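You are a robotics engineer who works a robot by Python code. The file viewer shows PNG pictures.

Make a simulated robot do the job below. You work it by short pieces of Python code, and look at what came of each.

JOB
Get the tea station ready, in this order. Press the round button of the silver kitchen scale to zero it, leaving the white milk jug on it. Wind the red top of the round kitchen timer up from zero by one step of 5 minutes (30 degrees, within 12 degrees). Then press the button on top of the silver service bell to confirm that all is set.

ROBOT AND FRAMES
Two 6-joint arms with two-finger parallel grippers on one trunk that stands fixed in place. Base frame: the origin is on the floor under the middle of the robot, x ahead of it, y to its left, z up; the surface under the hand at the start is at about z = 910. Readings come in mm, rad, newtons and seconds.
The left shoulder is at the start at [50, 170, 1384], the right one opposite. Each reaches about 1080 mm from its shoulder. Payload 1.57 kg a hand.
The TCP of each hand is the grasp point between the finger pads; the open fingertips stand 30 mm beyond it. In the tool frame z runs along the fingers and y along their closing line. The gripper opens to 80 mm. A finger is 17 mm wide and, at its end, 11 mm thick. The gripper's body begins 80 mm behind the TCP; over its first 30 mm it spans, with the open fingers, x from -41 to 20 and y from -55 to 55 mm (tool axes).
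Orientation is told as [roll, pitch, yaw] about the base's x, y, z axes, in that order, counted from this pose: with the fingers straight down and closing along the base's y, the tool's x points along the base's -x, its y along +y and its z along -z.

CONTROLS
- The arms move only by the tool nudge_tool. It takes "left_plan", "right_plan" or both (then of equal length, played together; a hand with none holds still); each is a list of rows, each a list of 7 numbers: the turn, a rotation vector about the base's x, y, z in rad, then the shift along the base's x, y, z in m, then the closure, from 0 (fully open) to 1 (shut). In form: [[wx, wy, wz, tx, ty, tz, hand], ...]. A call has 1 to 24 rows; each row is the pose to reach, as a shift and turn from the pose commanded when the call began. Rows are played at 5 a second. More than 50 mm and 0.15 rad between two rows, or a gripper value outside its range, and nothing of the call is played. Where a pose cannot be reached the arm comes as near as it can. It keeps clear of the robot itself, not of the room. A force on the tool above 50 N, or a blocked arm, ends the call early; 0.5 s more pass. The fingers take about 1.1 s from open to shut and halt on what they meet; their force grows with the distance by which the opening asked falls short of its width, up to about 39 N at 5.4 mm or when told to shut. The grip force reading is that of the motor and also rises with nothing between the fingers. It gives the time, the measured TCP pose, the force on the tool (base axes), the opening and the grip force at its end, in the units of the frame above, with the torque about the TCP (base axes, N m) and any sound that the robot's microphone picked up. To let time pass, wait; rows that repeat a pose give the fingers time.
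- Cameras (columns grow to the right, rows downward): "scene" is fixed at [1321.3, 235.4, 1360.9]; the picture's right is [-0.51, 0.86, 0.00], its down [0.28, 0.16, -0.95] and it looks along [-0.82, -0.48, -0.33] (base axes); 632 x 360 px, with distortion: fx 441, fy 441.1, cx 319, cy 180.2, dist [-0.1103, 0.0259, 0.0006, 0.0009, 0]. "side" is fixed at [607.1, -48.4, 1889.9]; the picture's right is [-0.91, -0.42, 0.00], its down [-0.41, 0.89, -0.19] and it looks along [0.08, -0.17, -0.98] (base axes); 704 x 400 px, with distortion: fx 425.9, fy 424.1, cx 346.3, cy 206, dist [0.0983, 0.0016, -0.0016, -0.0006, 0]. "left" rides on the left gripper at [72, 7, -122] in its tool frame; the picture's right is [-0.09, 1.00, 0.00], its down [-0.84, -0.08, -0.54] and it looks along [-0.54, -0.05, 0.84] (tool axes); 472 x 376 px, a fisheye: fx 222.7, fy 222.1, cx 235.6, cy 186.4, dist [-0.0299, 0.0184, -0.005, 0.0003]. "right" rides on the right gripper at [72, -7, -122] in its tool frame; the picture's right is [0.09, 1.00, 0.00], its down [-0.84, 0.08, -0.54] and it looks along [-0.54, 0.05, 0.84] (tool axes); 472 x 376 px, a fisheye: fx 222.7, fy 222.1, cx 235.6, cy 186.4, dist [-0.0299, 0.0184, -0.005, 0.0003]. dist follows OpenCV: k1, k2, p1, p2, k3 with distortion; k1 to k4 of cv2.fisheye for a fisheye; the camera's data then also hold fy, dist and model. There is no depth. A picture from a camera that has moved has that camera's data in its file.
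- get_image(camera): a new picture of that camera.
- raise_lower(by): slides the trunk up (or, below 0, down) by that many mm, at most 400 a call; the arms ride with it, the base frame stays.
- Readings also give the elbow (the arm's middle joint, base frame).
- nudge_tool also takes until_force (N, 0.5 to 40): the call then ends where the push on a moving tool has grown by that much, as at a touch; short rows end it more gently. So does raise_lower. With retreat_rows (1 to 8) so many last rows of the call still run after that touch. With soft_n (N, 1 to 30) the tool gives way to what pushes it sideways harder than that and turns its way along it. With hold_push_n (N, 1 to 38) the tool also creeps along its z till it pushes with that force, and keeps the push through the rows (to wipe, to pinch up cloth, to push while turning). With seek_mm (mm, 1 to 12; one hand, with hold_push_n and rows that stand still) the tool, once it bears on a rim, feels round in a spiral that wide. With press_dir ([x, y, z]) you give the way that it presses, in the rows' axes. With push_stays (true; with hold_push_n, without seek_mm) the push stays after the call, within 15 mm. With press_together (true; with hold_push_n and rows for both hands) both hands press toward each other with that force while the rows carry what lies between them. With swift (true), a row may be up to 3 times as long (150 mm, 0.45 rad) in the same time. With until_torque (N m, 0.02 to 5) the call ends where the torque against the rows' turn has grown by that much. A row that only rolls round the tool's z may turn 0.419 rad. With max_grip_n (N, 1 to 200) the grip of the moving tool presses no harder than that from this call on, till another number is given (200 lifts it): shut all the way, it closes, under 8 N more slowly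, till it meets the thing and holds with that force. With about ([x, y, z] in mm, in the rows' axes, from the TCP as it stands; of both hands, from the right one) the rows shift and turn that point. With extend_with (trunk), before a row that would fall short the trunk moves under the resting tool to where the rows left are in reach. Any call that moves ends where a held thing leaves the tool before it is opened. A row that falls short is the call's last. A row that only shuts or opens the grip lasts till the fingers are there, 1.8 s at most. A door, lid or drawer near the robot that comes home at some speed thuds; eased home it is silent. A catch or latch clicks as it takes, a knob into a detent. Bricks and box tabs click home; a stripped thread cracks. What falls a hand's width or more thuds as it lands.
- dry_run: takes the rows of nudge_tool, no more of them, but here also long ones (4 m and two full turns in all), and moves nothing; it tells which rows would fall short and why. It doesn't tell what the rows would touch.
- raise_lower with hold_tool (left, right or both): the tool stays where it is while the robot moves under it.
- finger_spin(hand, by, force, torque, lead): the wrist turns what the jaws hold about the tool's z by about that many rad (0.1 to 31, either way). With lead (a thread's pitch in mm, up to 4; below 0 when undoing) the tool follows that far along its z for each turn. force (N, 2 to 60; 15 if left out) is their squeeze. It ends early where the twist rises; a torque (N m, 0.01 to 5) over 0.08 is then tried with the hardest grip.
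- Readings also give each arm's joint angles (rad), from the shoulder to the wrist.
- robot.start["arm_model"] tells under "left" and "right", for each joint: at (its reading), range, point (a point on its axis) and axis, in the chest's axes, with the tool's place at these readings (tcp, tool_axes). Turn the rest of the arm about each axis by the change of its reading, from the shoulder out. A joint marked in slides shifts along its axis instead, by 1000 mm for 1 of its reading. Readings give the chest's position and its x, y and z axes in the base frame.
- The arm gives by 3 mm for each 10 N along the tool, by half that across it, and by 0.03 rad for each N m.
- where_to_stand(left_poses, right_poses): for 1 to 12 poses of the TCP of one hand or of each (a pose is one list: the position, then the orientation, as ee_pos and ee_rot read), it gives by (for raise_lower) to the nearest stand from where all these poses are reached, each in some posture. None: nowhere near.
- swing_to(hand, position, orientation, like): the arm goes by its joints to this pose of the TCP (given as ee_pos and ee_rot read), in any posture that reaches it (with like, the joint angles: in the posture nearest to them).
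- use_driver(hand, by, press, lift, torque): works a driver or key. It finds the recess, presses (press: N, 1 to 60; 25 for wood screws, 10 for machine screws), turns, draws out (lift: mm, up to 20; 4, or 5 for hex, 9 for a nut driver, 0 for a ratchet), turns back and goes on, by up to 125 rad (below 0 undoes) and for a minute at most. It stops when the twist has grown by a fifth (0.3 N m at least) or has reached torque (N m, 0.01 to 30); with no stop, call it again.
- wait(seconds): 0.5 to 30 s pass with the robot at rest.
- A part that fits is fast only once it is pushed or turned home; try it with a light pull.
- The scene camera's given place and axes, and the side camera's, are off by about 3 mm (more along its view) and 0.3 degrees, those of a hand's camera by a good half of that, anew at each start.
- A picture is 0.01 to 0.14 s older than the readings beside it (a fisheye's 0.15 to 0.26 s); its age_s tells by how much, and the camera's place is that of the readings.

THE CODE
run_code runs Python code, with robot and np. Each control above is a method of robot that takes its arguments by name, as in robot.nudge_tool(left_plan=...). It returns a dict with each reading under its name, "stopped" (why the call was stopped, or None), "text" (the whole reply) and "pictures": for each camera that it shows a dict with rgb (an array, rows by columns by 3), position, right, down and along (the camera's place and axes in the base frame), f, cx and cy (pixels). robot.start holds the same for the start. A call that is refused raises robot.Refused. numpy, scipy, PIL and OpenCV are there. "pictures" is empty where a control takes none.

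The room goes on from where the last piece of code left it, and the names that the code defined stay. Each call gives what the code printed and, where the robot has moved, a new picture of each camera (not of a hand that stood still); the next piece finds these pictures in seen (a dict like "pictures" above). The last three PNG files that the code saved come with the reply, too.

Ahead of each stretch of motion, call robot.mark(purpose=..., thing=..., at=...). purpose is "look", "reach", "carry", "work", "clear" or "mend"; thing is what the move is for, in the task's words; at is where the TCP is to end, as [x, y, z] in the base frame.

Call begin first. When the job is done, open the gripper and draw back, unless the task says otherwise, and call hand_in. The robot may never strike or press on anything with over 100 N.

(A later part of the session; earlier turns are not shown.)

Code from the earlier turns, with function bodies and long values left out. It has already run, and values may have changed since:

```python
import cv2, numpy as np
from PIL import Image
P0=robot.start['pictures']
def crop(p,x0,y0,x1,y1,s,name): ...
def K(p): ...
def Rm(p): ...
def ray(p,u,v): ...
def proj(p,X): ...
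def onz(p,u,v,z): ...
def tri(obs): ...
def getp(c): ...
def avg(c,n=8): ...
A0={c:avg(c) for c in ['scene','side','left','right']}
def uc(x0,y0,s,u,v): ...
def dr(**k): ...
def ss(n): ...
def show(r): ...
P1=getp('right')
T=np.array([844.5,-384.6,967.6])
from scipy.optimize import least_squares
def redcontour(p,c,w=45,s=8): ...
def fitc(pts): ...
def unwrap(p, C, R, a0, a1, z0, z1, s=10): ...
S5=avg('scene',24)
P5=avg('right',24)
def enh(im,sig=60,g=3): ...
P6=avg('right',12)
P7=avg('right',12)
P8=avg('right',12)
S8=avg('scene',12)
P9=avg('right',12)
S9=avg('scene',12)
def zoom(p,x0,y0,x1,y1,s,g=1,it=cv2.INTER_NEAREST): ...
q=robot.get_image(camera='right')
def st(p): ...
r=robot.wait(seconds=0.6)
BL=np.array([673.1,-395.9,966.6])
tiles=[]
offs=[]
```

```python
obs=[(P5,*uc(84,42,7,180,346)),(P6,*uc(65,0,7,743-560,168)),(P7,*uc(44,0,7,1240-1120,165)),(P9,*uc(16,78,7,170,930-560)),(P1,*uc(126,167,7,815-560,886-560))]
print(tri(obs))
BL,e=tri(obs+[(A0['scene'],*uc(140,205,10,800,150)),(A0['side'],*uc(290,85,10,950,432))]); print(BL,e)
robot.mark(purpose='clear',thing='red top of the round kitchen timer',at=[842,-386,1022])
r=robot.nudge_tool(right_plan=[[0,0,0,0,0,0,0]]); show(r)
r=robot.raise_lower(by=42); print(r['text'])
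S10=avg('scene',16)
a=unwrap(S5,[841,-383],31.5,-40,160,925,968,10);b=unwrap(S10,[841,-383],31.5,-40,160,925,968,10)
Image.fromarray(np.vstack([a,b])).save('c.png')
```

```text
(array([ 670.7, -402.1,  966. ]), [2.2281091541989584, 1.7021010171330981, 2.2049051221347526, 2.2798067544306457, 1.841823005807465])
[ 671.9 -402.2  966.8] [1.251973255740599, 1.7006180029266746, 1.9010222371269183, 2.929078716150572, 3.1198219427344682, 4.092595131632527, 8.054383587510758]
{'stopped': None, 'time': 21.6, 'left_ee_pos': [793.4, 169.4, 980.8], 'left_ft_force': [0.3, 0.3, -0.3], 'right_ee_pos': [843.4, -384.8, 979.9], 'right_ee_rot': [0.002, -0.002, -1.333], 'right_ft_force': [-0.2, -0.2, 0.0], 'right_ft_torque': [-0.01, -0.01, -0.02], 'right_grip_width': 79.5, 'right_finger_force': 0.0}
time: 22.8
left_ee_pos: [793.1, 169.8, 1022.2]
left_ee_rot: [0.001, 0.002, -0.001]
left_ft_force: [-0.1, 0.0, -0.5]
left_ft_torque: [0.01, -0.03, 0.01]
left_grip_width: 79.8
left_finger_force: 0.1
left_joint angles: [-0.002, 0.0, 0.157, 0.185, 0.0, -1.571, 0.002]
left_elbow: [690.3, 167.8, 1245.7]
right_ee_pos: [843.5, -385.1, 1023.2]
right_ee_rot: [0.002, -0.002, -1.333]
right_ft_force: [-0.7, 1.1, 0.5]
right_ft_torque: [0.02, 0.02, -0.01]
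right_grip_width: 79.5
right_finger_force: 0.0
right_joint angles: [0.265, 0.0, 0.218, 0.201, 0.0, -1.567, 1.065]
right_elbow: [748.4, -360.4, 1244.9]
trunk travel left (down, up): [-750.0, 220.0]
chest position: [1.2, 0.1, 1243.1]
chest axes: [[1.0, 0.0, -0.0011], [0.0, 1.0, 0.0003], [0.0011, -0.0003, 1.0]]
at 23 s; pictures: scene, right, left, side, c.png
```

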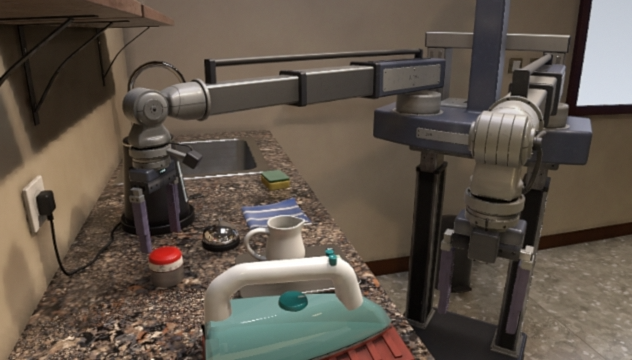

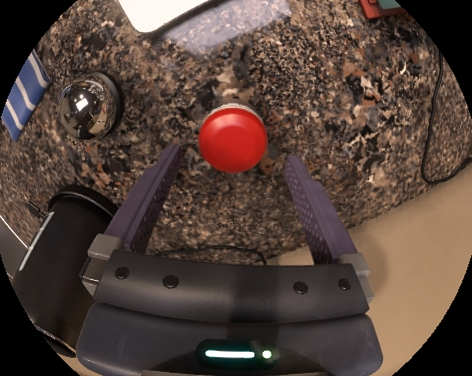

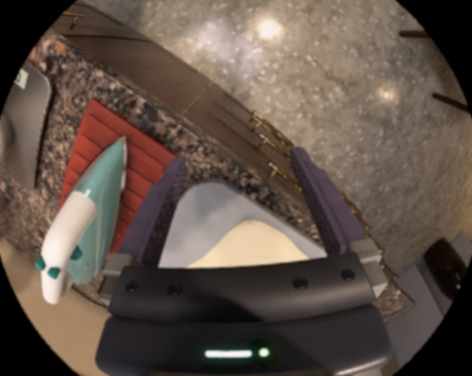

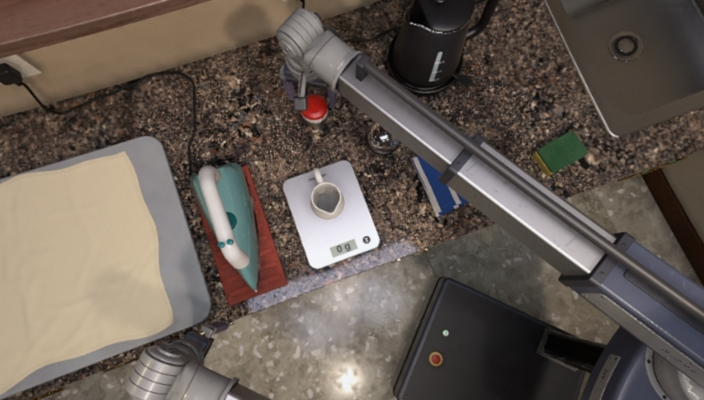

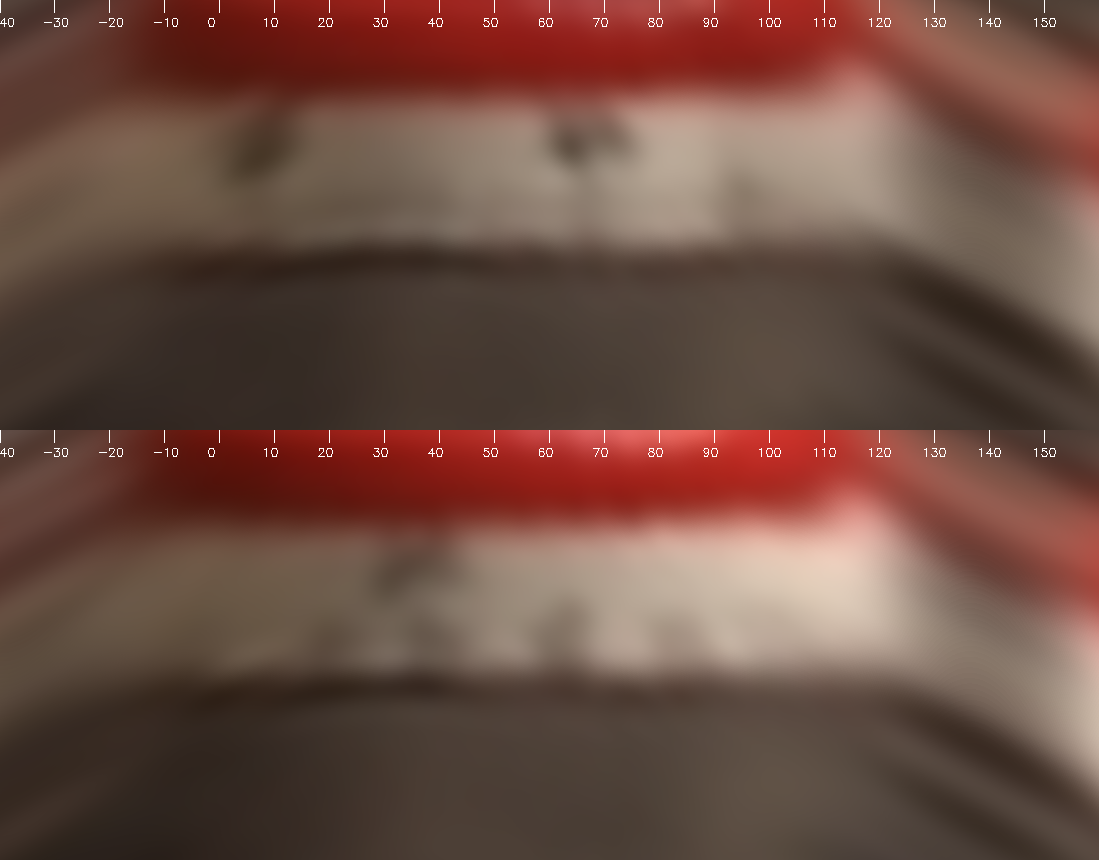

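```python
P10=avg('right',8)
robot.mark(purpose='reach',thing='button on top of the silver service bell',at=[671.5,-402,997])
d=(np.array([671.5,-402])-np.array([843.3,-385.2]))/1000
r=robot.nudge_tool(right_plan=[[0,0,0,d[0]*s,d[1]*s,0,min(1,(i+1)/5)] for i,s in enumerate(ss(7))]); show(r)
P11=avg('right',24)
crop(P11,185,85,285,185,10,'a.png'); print(proj(P11,BL))
u,v=proj(P11,T-[0,0,25])[0]; x0,y0=int(u)-45,int(v)-45
Image.fromarray(zoom(P11,x0,y0,x0+90,y0+90,12,1.6,cv2.INTER_CUBIC)).save('b.png')
c=redcontour(P11,T,w=50)
pts=np.array([onz(P11,*q,961) for q in c]); C11=fitc(pts)[0]; print(C11)
a=unwrap(P11,C11,31.5,70,250,905,970,12)
Image.fromarray(np.clip(a*1.5,0,255).astype(np.uint8)).save('c.png')
```

```text
{'stopped': None, 'time': 24.7, 'left_ee_pos': [793.7, 168.5, 1022.9], 'left_ft_force': [0.8, 0.7, -0.2], 'right_ee_pos': [671.1, -403.3, 1024.4], 'right_ee_rot': [0.004, -0.002, -1.333], 'right_ft_force': [0.3, 0.7, 0.7], 'right_ft_torque': [0.02, -0.01, 0.0], 'right_grip_width': 23.1, 'right_finger_force': 0.1}
[[236.8 143.9]]
[ 844.2 -388.1]
at 25 s; pictures: scene, right, side, a.png, b.png, c.png
```

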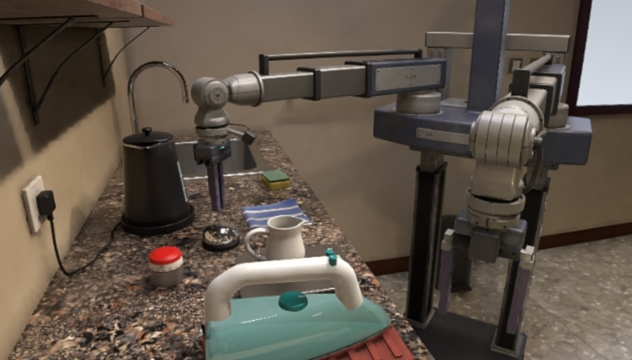

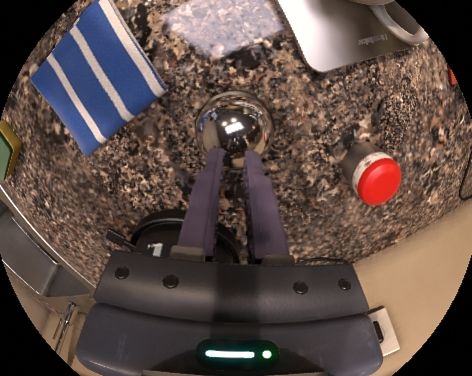

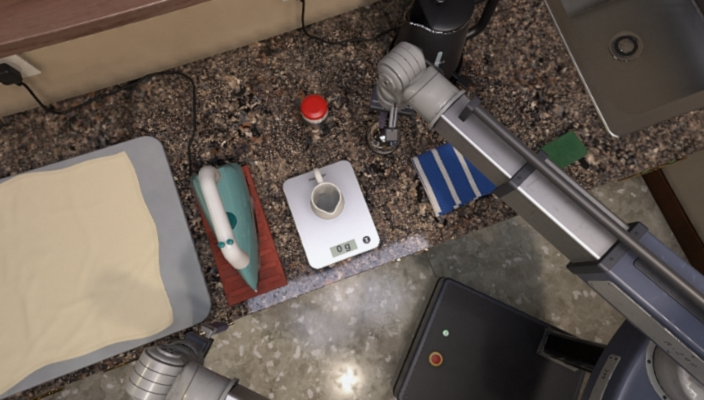

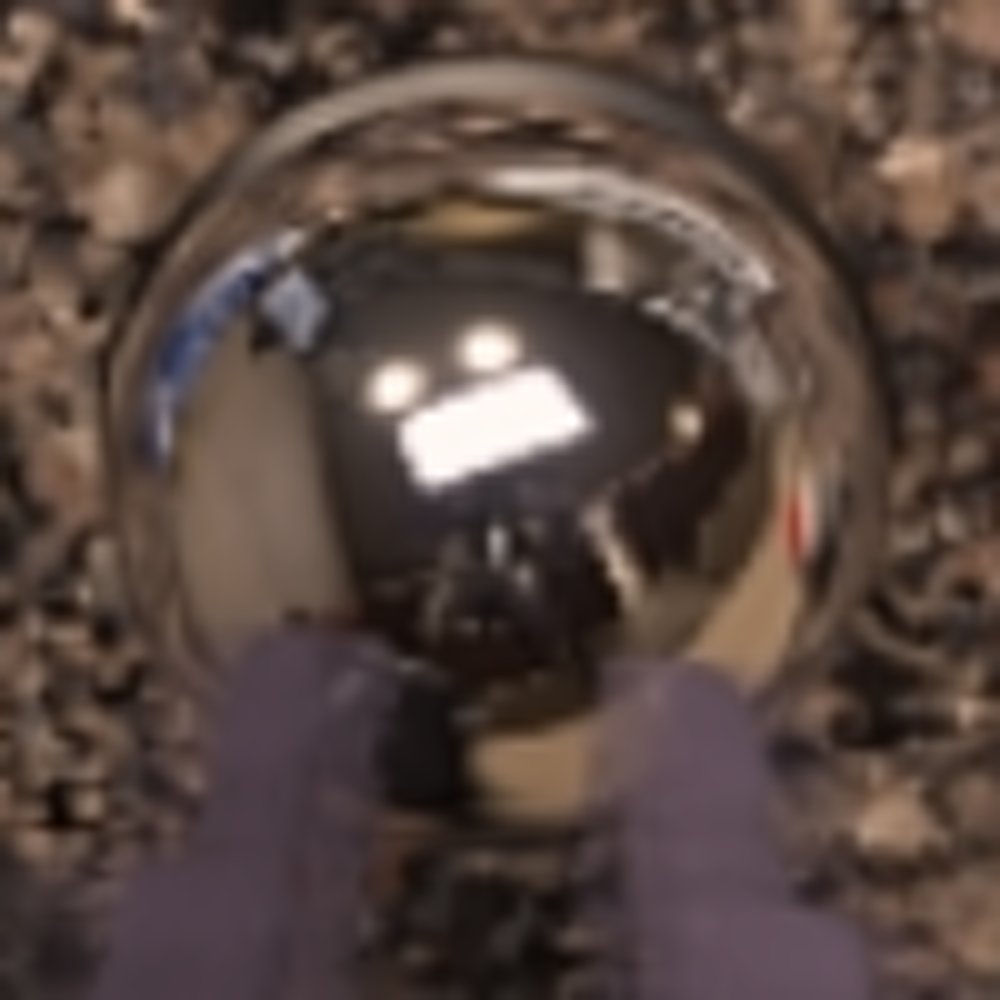

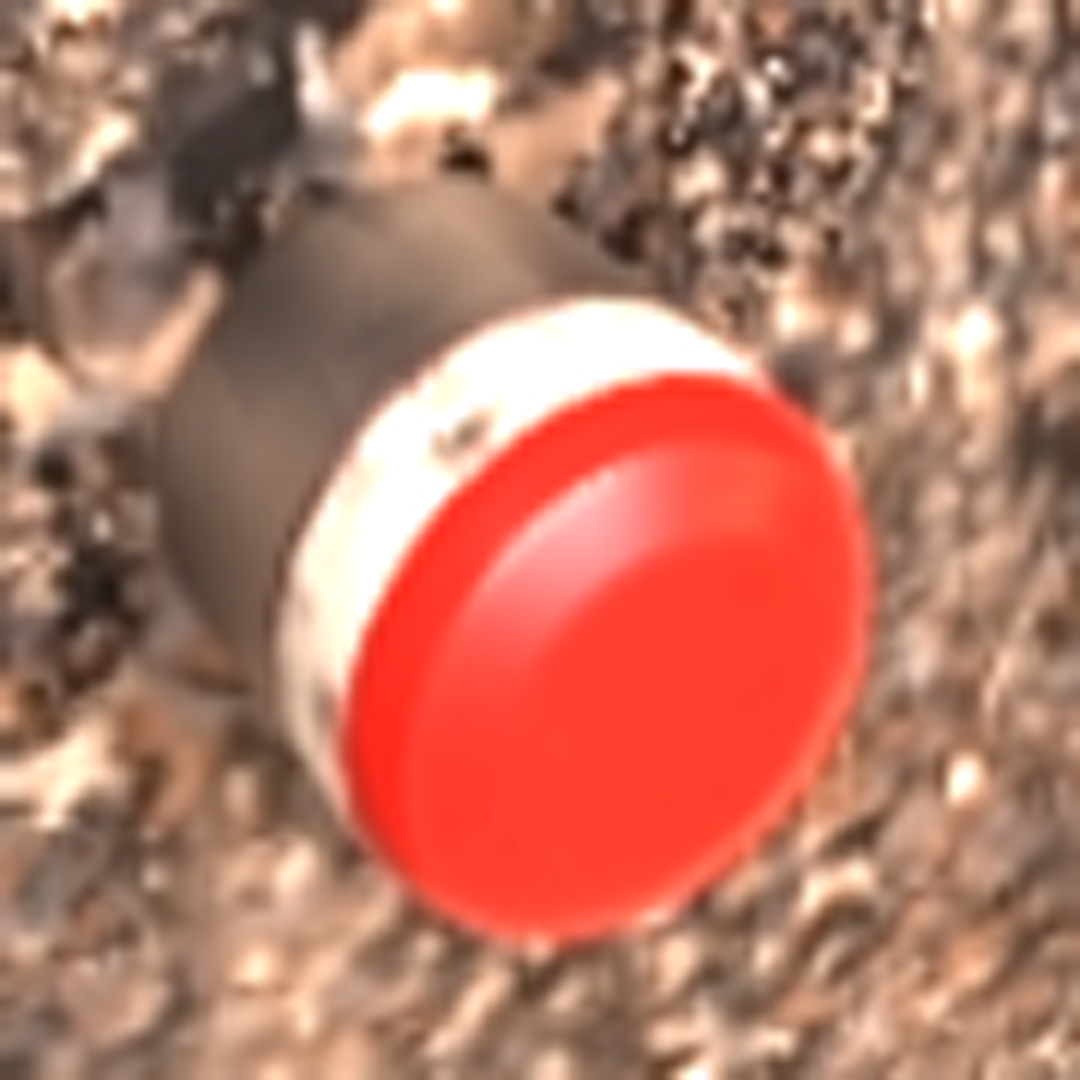

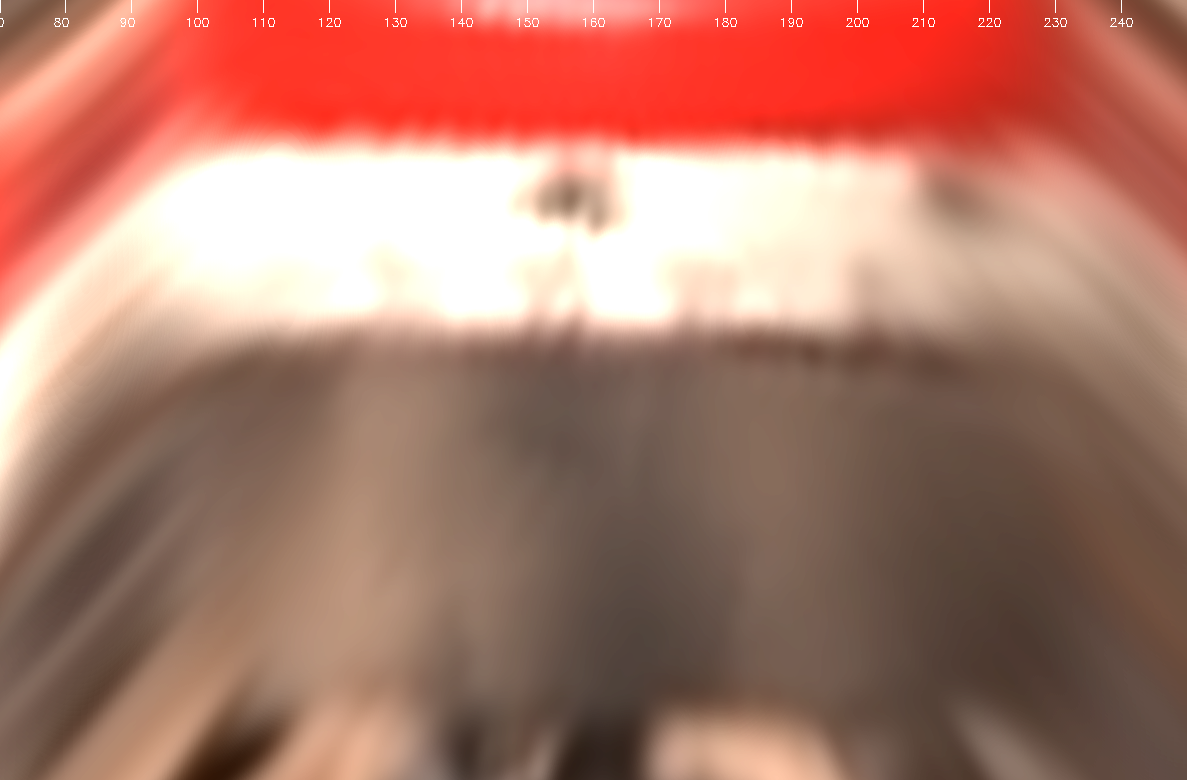

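```python
P12=avg('right',24)
crop(P12,185,85,285,185,10,'a.png')
a=unwrap(P12,C11,31.5,110,230,936,964,20)
Image.fromarray(np.vstack([a,np.dstack([enh(a,120,2)]*3)])).save('c.png')
g=unwrap(P12,C11,31.5,140,175,950.5,956.5,10)
def prof(p,C,a0,a1,z0,z1):
    az=np.arange(a0,a1+.1,1.); out=[]
    for A in az:
        X=[[C[0]+31.5*np.cos(np.radians(A)),C[1]+31.5*np.sin(np.radians(A)),z] for z in np.linspace(z0,z1,8)]
        uv=proj(p,X).astype(np.float32)
        out.append(cv2.remap(p['rgb'].astype(np.float32)@np.array([.3,.59,.11],np.float32),uv[None,:,0],uv[None,:,1],cv2.INTER_CUBIC).mean())
    return dict(zip(az.astype(int).tolist(),np.round(out).astype(int).tolist()))
print(prof(P12,C11,144,170,951.5,956)); print(prof(P12,C11,144,170,944,949))
print(prof(S5,[841,-383],54,82,951.5,956))
print(onz(P12,*uc(185,85,10,492,605),966.5))
```

```text
{144: 217, 145: 217, 146: 213, 147: 202, 148: 190, 149: 184, 150: 178, 151: 166, 152: 150, 153: 138, 154: 129, 155: 118, 156: 109, 157: 111, 158: 120, 159: 125, 160: 122, 161: 123, 162: 133, 163: 146, 164: 160, 165: 173, 166: 185, 167: 198, 168: 205, 169: 206, 170: 207}
{144: 207, 145: 204, 146: 199, 147: 194, 148: 189, 149: 182, 150: 173, 151: 167, 152: 165, 153: 166, 154: 167, 155: 168, 156: 168, 157: 166, 158: 168, 159: 177, 160: 189, 161: 199, 162: 203, 163: 203, 164: 203, 165: 204, 166: 204, 167: 203, 168: 201, 169: 195, 170: 187}
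{54: 142, 55: 142, 56: 141, 57: 139, 58: 135, 59: 128, 60: 121, 61: 112, 62: 103, 63: 97, 64: 95, 65: 96, 66: 100, 67: 105, 68: 110, 69: 113, 70: 115, 71: 118, 72: 123, 73: 128, 74: 134, 75: 142, 76: 151, 77: 157, 78: 162, 79: 167, 80: 170, 81: 171, 82: 171}
[ 669.8 -404.2  966.5]
at 25 s; pictures: a.png, c.png
```

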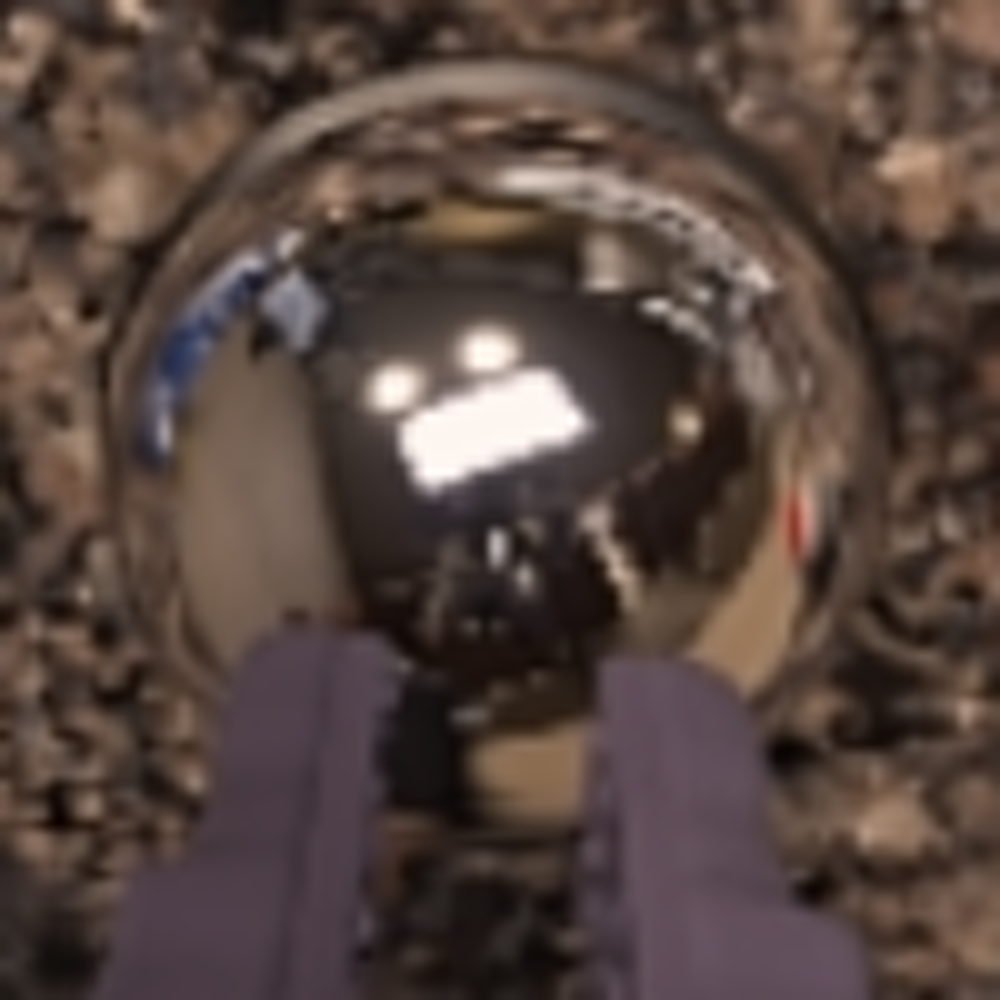

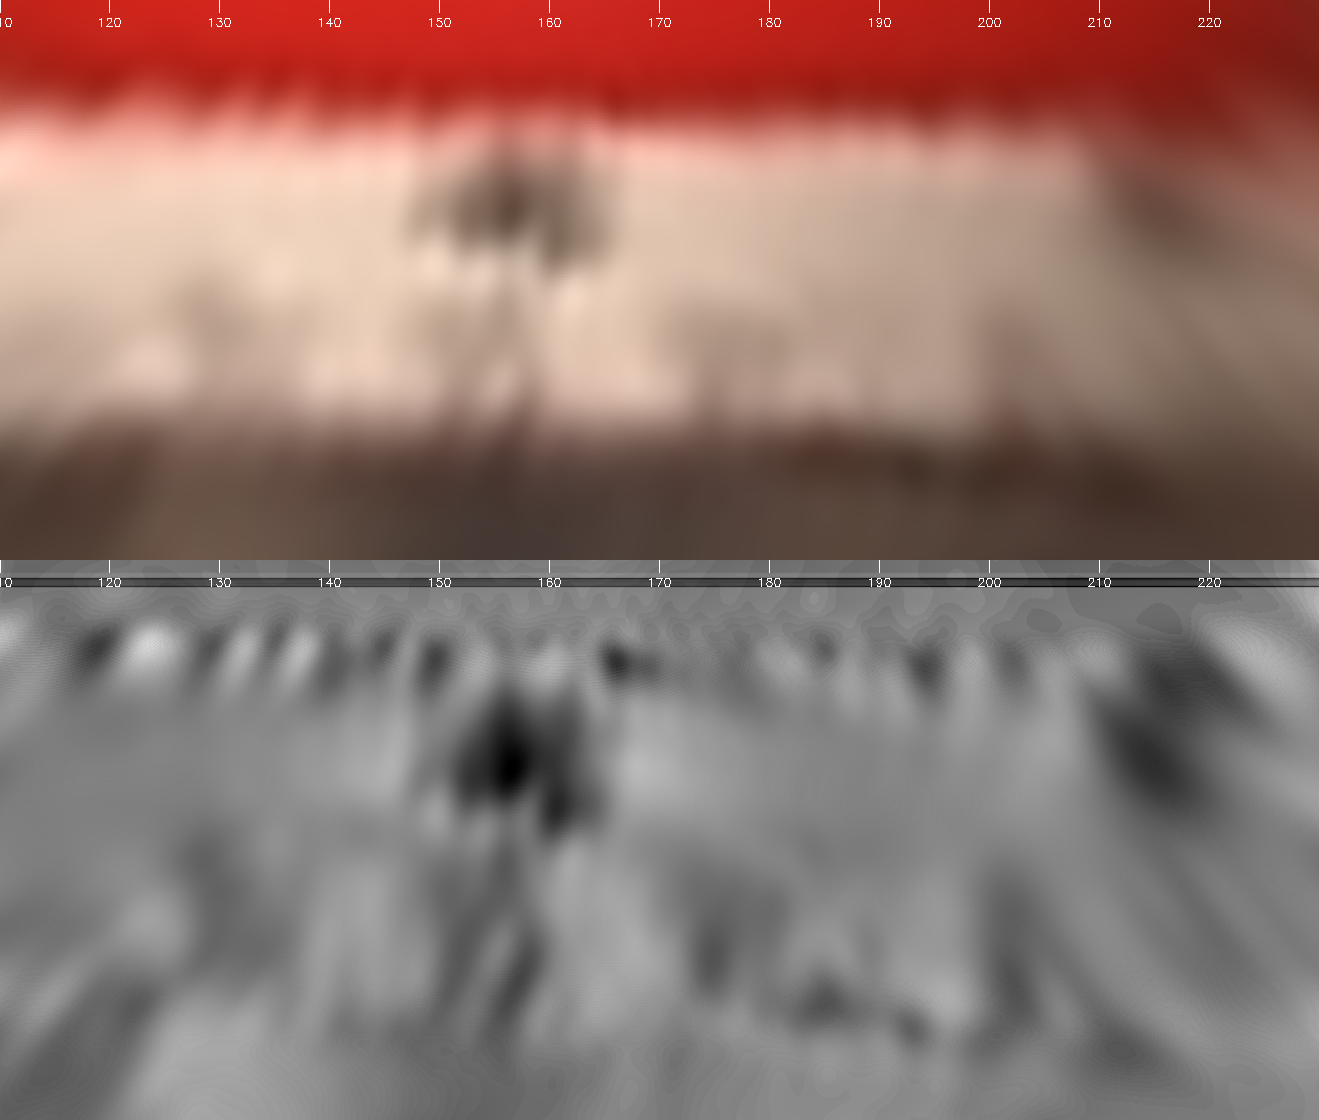

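```python
from PIL import ImageFont, ImageDraw
import glob
fonts=[ImageFont.load_default(size=100)]
def glyph(txt,font,sw):
    im=Image.new('L',(400,300),0); d=ImageDraw.Draw(im); d.text((200,150),txt,font=font,fill=255,anchor='mm',stroke_width=sw)
    a=np.array(im,np.float32)/255; ys,xs=np.nonzero(a>.5); return cv2.GaussianBlur(a,(0,0),3),(ys.min()+ys.max())/2,ys.max()-ys.min()
def setup(p,C,az0,z0=953.5,w=8,s=5):
    X=[C[0]+31.5*np.cos(np.radians(az0)),C[1]+31.5*np.sin(np.radians(az0)),z0]
    u,v=proj(p,X)[0].round().astype(int); n=2*w+1
    us=u-w+(np.arange(n*s)+.5)/s-.5; vs=v-w+(np.arange(n*s)+.5)/s-.5
    U,V=np.meshgrid(us,vs); pt=np.stack([U,V],-1).reshape(-1,1,2)
    nn=(cv2.fisheye.undistortPoints if p['model']=='fisheye' else cv2.undistortPoints)(pt,K(p),np.array(p['dist']))[:,0]
    D=np.c_[nn,np.ones(len(nn))]@Rm(p).T; o=p['position']-[C[0],C[1],0]
    a=(D[:,:2]**2).sum(1);b=2*D[:,:2]@o[:2];c=o[:2]@o[:2]-31.5**2
    t=(-b-np.sqrt(np.maximum(b*b-4*a*c,0)))/(2*a); Q=o+D*t[:,None]
    S=(((np.arctan2(Q[:,1],Q[:,0])-np.radians(az0)+np.pi)%(2*np.pi)-np.pi)*31.5).reshape(U.shape); Z=Q[:,2].reshape(U.shape)-z0
    I=p['rgb'][v-w:v+w+1,u-w:u+w+1].astype(float)@[.3,.59,.11]
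    Sm,Zm=S[s//2::s,s//2::s],Z[s//2::s,s//2::s]
    return S,Z,I,(abs(Sm)<9)&(Zm>-4)&(Zm<6),s
def fit(st,G):
    S,Z,I,M,s=st; g,cy,h=G
    def f(x):
        ds,dz,H,asp,con,b0,b1,ze,zs,red,sig=x
        t=cv2.remap(g,(200+(S-ds)*h/H/asp).astype(np.float32),(cy-(Z-dz)*h/H).astype(np.float32),cv2.INTER_LINEAR)
        e=1/(1+np.exp(-(Z-ze-zs*S)*5))
        m=((b0+b1*S)/255)**2.2*((1-con*t)*(1-e)+red*e)
        m=cv2.GaussianBlur(m,(0,0),sig*s)[s//2::s,s//2::s]
        return (255*np.maximum(m,1e-4)**(1/2.2)-I)[M]
    best=None
    for ds in(-.7,.7):
        r=least_squares(f,[ds,0.01,5,1,.9,np.percentile(I[M],80),0.01,3.6,0.01,.15,.6],bounds=([-3,-3,3.5,.8,.7,60,-3,1,-.3,0,.3],[3,3,7,1.5,1,255,3,7,.3,.5,1.2]),diff_step=None,x_scale=[1,1,1,.2,.1,10,1,1,.1,.1,.1],jac=lambda x:np.stack([(f(x+np.eye(11)[i]*.02)-f(x-np.eye(11)[i]*.02))/.04 for i in range(11)],1),max_nfev=40)
        if best is None or r.cost<best.cost: best=r
    return round(float(np.sqrt(2*best.cost/M.sum())),2)
for nm,p,C,az in [('hand157',P12,C11,157),('scene67',S5,[841,-383],67),('scene67b',A0['scene'],[841,-383],67),('scene36',S10,[841,-383],36)]:
    st_=setup(p,C,az)
    for sw in (0,3):
        print(nm,sw,{t:fit(st_,glyph(t,fonts[0],sw)) for t in('10','50')})
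```

```text
hand157 0 {'10': 23.59, '50': 22.57}
hand157 3 {'10': 18.69, '50': 16.41}
scene67 0 {'10': 11.34, '50': 9.64}
scene67 3 {'10': 7.32, '50': 5.67}
scene67b 0 {'10': 12.11, '50': 10.44}
scene67b 3 {'10': 7.79, '50': 6.26}
scene36 0 {'10': 6.31, '50': 5.6}
scene36 3 {'10': 3.85, '50': 2.78}
at 25 s; pictures: none, as the robot has not moved
```

```python
def fit(st,G):
    S,Z,I,M,s=st; g,cy,h=G
    def f(x):
        ds,dz,H,asp,con,b0,b1,ze,zs,red,sig,sh=x
        t=cv2.remap(g,(200+(S-ds)*h/H/asp).astype(np.float32),(cy-(Z-dz)*h/H).astype(np.float32),cv2.INTER_LINEAR)
        e=1/(1+np.exp(-(Z-ze-zs*S)*5))
        m=(b0+b1*S)*((1-con*t)*(1-e)+red*e)
        m=cv2.GaussianBlur(m,(0,0),sig*s); m=m+sh*(m-cv2.GaussianBlur(m,(0,0),1.2*s))
        return (m[s//2::s,s//2::s]-I)[M]
    best=None
    for ds in(-.7,.7):
      for H in (4,5.5):
        r=least_squares(f,[ds,0.01,H,1,1,np.percentile(I[M],80),0.01,3.6,0.01,.35,.6,.3],bounds=([-3,-3,3,.8,.3,60,-3,1,-.3,0,.3,0],[3,3,7,1.6,3,255,3,7,.3,.7,1.3,2]),x_scale=[1,1,1,.2,.1,10,1,1,.1,.1,.1,.2],jac=lambda x:np.stack([(f(x+np.eye(12)[i]*.02)-f(x-np.eye(12)[i]*.02))/.04 for i in range(12)],1),max_nfev=40)
        if best is None or r.cost<best.cost: best=r
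    return round(float(np.sqrt(2*best.cost/M.sum())),2),np.round(best.x[[0,2,3,4,10,11]],2).tolist()
FS=[('def',fonts[0],2)]
for fn in ('DejaVuSans-Bold.ttf','LiberationSans-Bold.ttf'):
    try: FS.append((fn,ImageFont.truetype(fn,100),0))
    except Exception as e: print('no',fn)
for nm,p,C,az in [('hand157',P12,C11,157),('hand157b',P11,C11,157),('scene67',S5,[841,-383],67),('scene36',S10,[841,-383],36)]:
    st_=setup(p,C,az)
    for fn,fo,sw in FS:
        print(nm,fn,{t:fit(st_,glyph(t,fo,sw)) for t in('10','50')})
```

```text
no DejaVuSans-Bold.ttf
no LiberationSans-Bold.ttf
hand157 def {'10': (10.81, [-0.45, 3.35, 1.6, 1.55, 1.22, 1.66]), '50': (10.65, [0.25, 3.02, 1.6, 1.49, 1.21, 1.62])}
hand157b def {'10': (9.77, [-0.62, 3.35, 1.6, 1.56, 1.24, 1.72]), '50': (9.52, [0.08, 3.03, 1.6, 1.5, 1.24, 1.71])}
scene67 def {'10': (4.71, [-0.93, 4.83, 1.17, 1.02, 0.95, 0.64]), '50': (4.25, [-0.16, 4.99, 1.03, 0.85, 0.85, 0.49])}
scene36 def {'10': (2.75, [-1.02, 3.8, 1.6, 1.19, 1.3, 1.49]), '50': (2.41, [-0.19, 4.68, 1.2, 0.84, 1.21, 1.31])}
at 25 s; pictures: none, as the robot has not moved
```

```python
robot.mark(purpose='work',thing='button on top of the silver service bell',at=[671,-403,992])
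r=robot.nudge_tool(right_plan=[[0,0,0,0,0,0,1]],max_grip_n=200); show(r)
assert r['right_grip_width']<1.5
r=robot.raise_lower(by=-38,until_force=6); print(r['text'])
```

```text
{'stopped': None, 'time': 25.6, 'left_ee_pos': [793.7, 168.6, 1022.9], 'left_ft_force': [-0.8, 0.1, 0.2], 'right_ee_pos': [671.6, -402.9, 1024.4], 'right_ee_rot': [0.002, 0.0, -1.333], 'right_ft_force': [0.8, 0.0, -0.2], 'right_ft_torque': [-0.01, 0.01, 0.05], 'right_grip_width': 0.1, 'right_finger_force': 30.6}
time: 28.0
left_ee_pos: [793.5, 169.1, 996.2]
left_ee_rot: [0.001, 0.001, -0.001]
left_ft_force: [-0.1, 0.5, -0.6]
left_ft_torque: [0.0, 0.02, 0.0]
left_grip_width: 79.8
left_finger_force: 0.0
left_joint angles: [-0.002, 0.0, 0.157, 0.185, 0.0, -1.571, 0.002]
left_elbow: [696.0, 168.8, 1218.3]
right_ee_pos: [671.1, -402.6, 996.4]
right_ee_rot: [0.002, -0.002, -1.333]
right_ft_force: [0.1, -0.5, 11.4]
right_ft_torque: [0.0, -0.03, -0.04]
right_grip_width: 0.1
right_finger_force: 30.8
right_joint angles: [0.358, 0.0, 0.14, 0.122, 0.0, -1.567, 0.974]
right_elbow: [575.4, -364.3, 1217.7]
trunk travel left (down, up): [-722.0, 248.0]
chest position: [-0.2, -0.1, 1217.3]
chest axes: [[1.0, 0.0, -0.0001], [0.0, 1.0, 0.0], [0.0001, 0.0, 1.0]]
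heard: click
stopped: the force on the tool changed by as much as was asked; the commanded pose is now the measured one
at 28 s; pictures: scene, right, left, side
```

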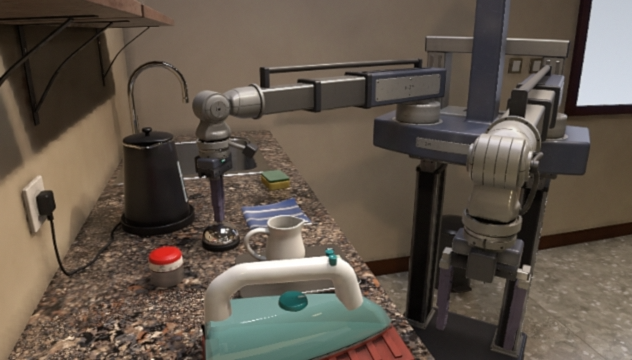

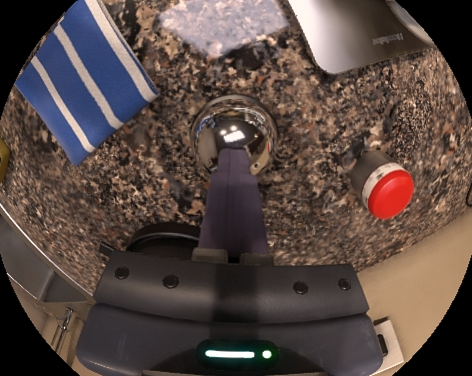

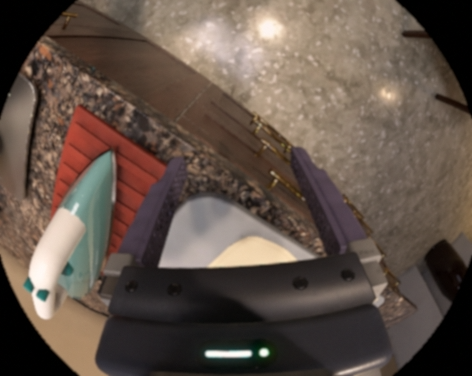

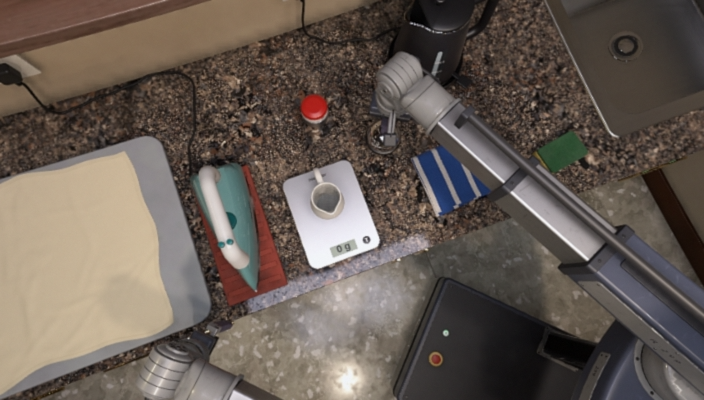

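```python
P13=avg('right',16)
robot.mark(purpose='clear',thing='silver service bell',at=[591,-403,1126])
r=robot.raise_lower(by=130); print(r['text'][-200:])
r=robot.nudge_tool(right_plan=[[0,0,0,-0.08*s,0,0,0] for s in ss(7)]); show(r)
SE=avg('side',8); S14=avg('scene',16)
Image.fromarray(np.hstack([zoom(A0['side'],270,80,420,280,5,1,cv2.INTER_CUBIC),zoom(SE,270,80,420,280,5,1,cv2.INTER_CUBIC)])).save('a.png')
c=redcontour(P13,T,w=50); C13=fitc(np.array([onz(P13,*q,961) for q in c]))[0]
Image.fromarray(np.vstack([unwrap(S5,[841,-383],31.5,-40,160,930,968,10),unwrap(S14,[841,-383],31.5,-40,160,930,968,10),unwrap(P13,C13,31.5,60,260,930,968,10)])).save('b.png')
```

```text
972]
right_elbow: [574.4, -365.2, 1348.1]
trunk travel left (down, up): [-852.0, 118.0]
chest position: [0.3, 0.1, 1347.3]
chest axes: [[1.0, 0.0, -0.0005], [0.0, 1.0, 0.0003], [0.0005, -0.0003, 1.0]]
{'stopped': None, 'time': 31.5, 'left_ee_pos': [792.3, 169.2, 1126.9], 'left_ft_force': [-0.4, -0.5, -0.5], 'right_ee_pos': [590.9, -403.1, 1126.9], 'right_ee_rot': [0.003, 0.003, -1.332], 'right_ft_force': [0.5, 0.7, -0.5], 'right_ft_torque': [0.01, -0.01, 0.01], 'right_grip_width': 79.9, 'right_finger_force': 0.0}
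at 32 s; pictures: scene, right, left, side, a.png, b.png
```

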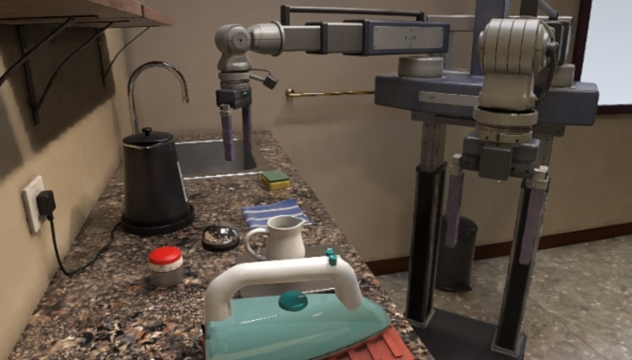

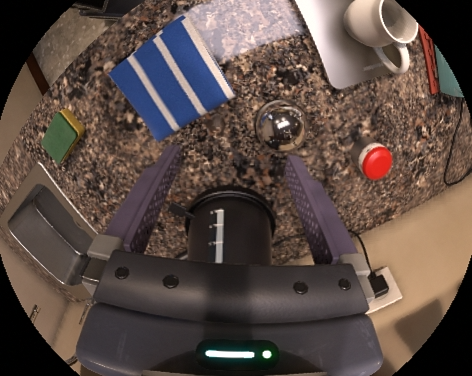

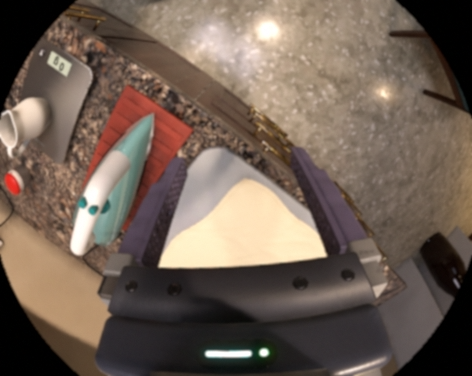

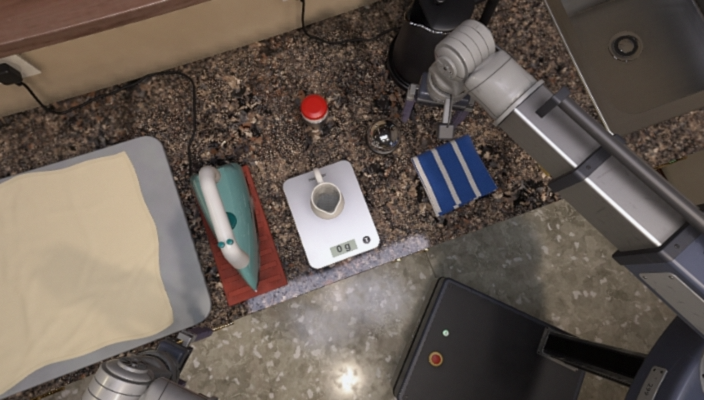

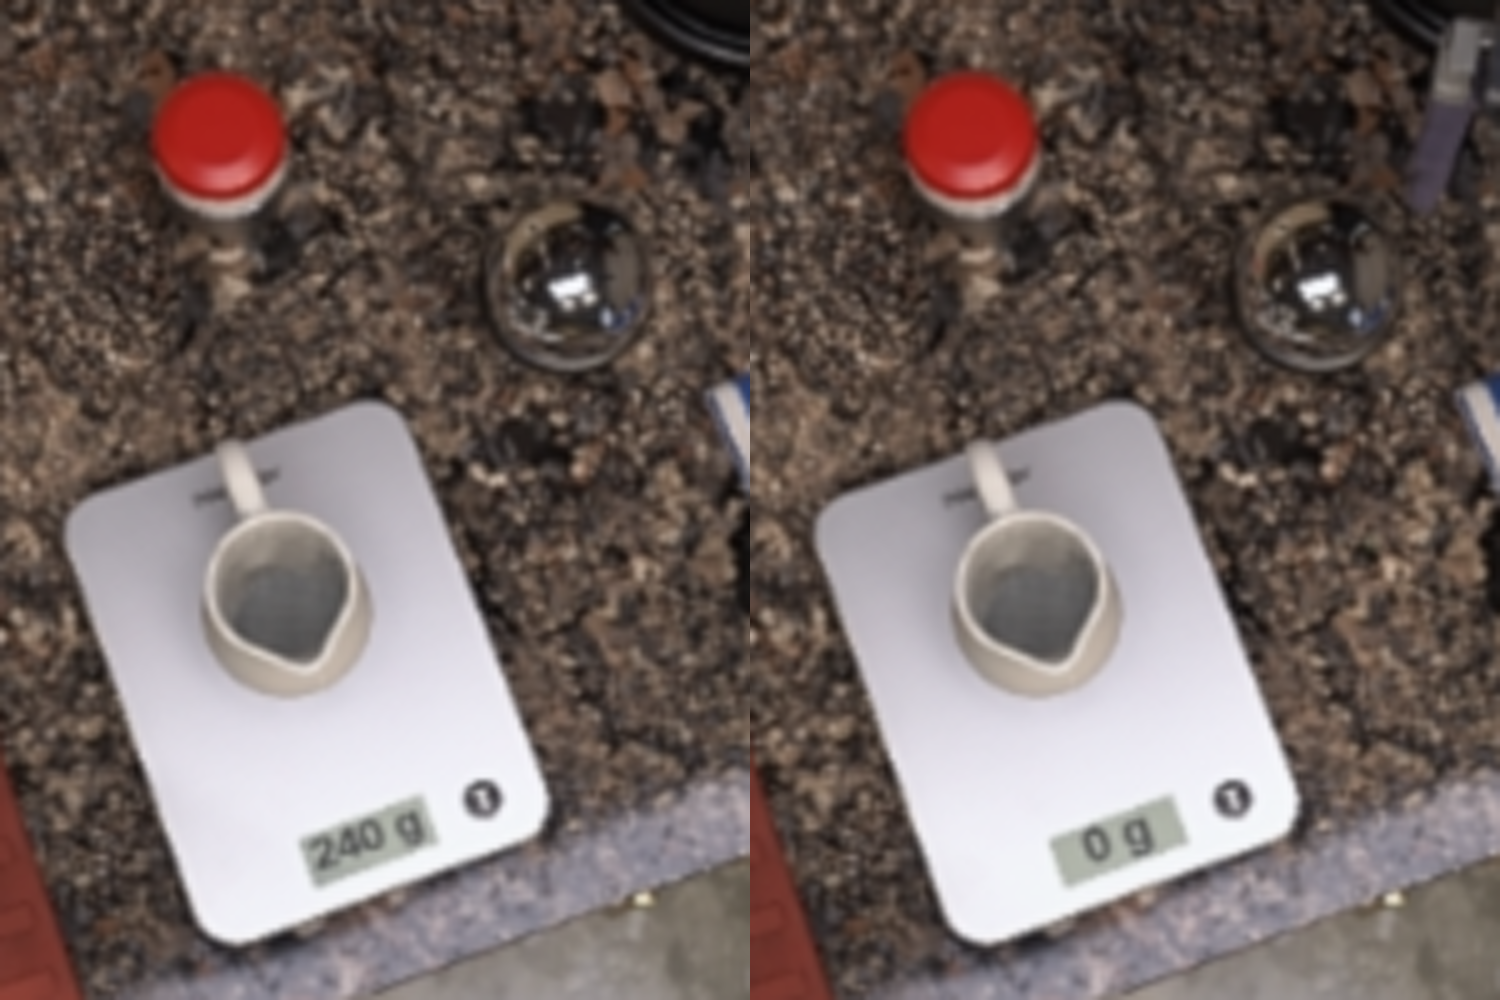

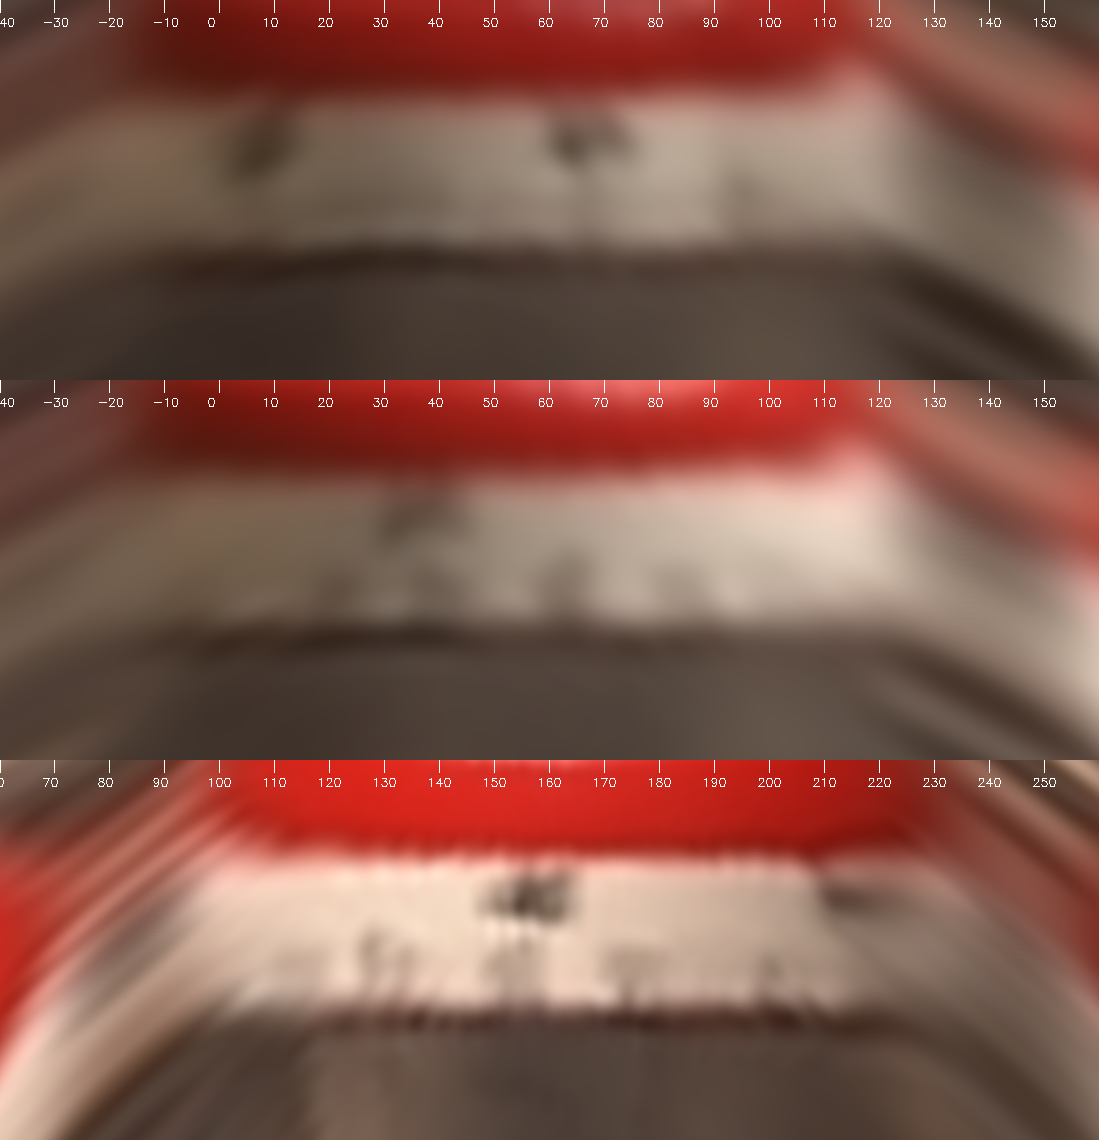

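```python
for nm,p in (('S10',S10),('S14',S14)):
    print(nm,fit(setup(p,[841,-383],36),glyph('20',fonts[0],2)))
    print(list(prof(p,[841,-383],24,50,951.5,956).values()))
    print(list(prof(p,[841,-383],52,76,944,949).values()))
st_=setup(P13,C13,156)
print({t:fit(st_,glyph(t,fonts[0],2))[0] for t in('10','20','30','40','50')})
Image.fromarray(np.vstack([unwrap(p,[841,-383],31.5,0,120,938,962,18) for p in (S10,S14)])).save('b.png')
```

```text
S10 (2.07, [-0.44, 5.85, 1.02, 0.69, 0.94, 0.63])
[98, 97, 95, 93, 89, 86, 83, 81, 80, 80, 82, 84, 86, 87, 90, 93, 96, 99, 104, 108, 113, 119, 124, 127, 132, 135, 137]
[132, 132, 132, 130, 127, 123, 119, 115, 111, 110, 110, 111, 114, 118, 124, 131, 138, 144, 149, 154, 156, 157, 158, 160, 159]
S14 (1.93, [-0.04, 5.67, 1.08, 0.68, 0.98, 0.86])
[102, 101, 101, 99, 96, 92, 89, 86, 84, 84, 85, 87, 88, 90, 92, 95, 97, 100, 104, 108, 112, 118, 123, 128, 134, 138, 140]
[134, 135, 136, 136, 133, 129, 125, 121, 117, 114, 113, 113, 115, 118, 123, 129, 136, 143, 149, 154, 158, 160, 162, 164, 164]
{'10': 12.14, '20': 11.51, '30': 11.13, '40': 10.89, '50': 11.49}
at 32 s; pictures: b.png
```

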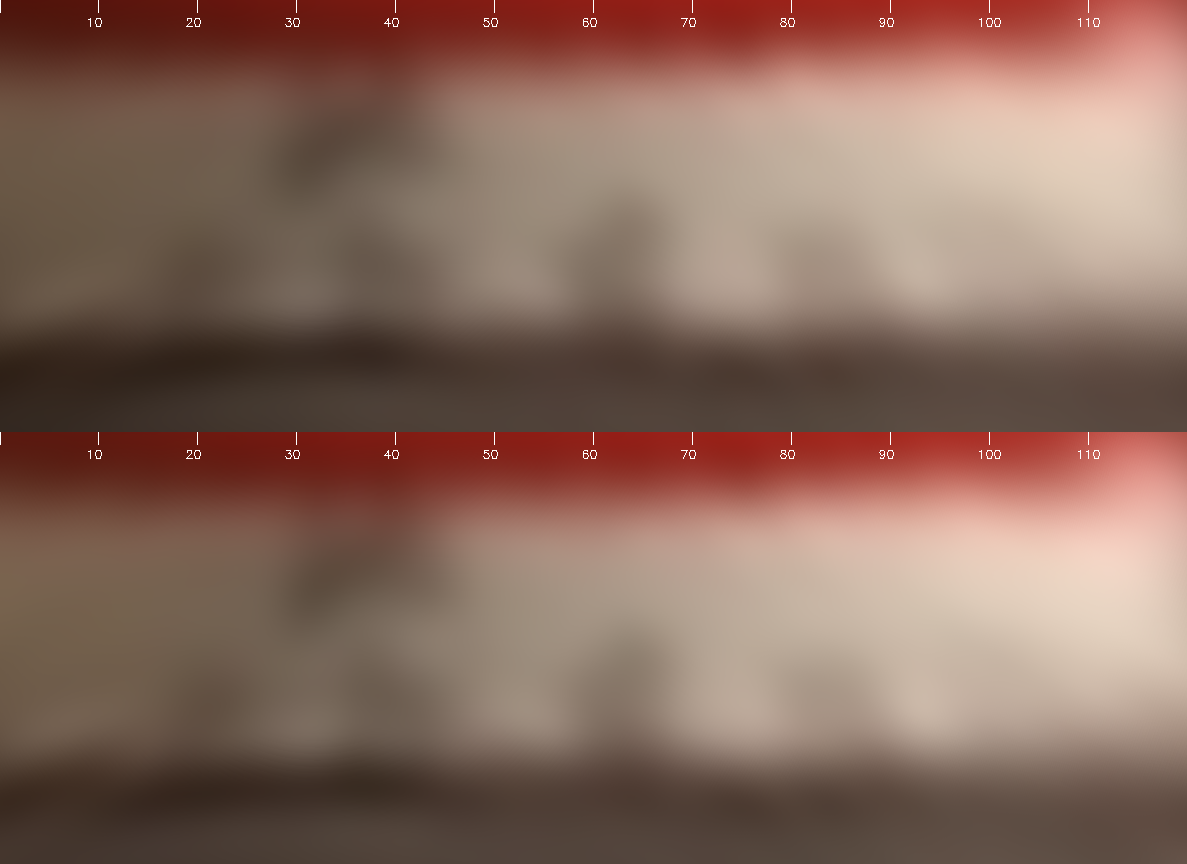

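Request:
hand_in()

```text
Handed in.
```

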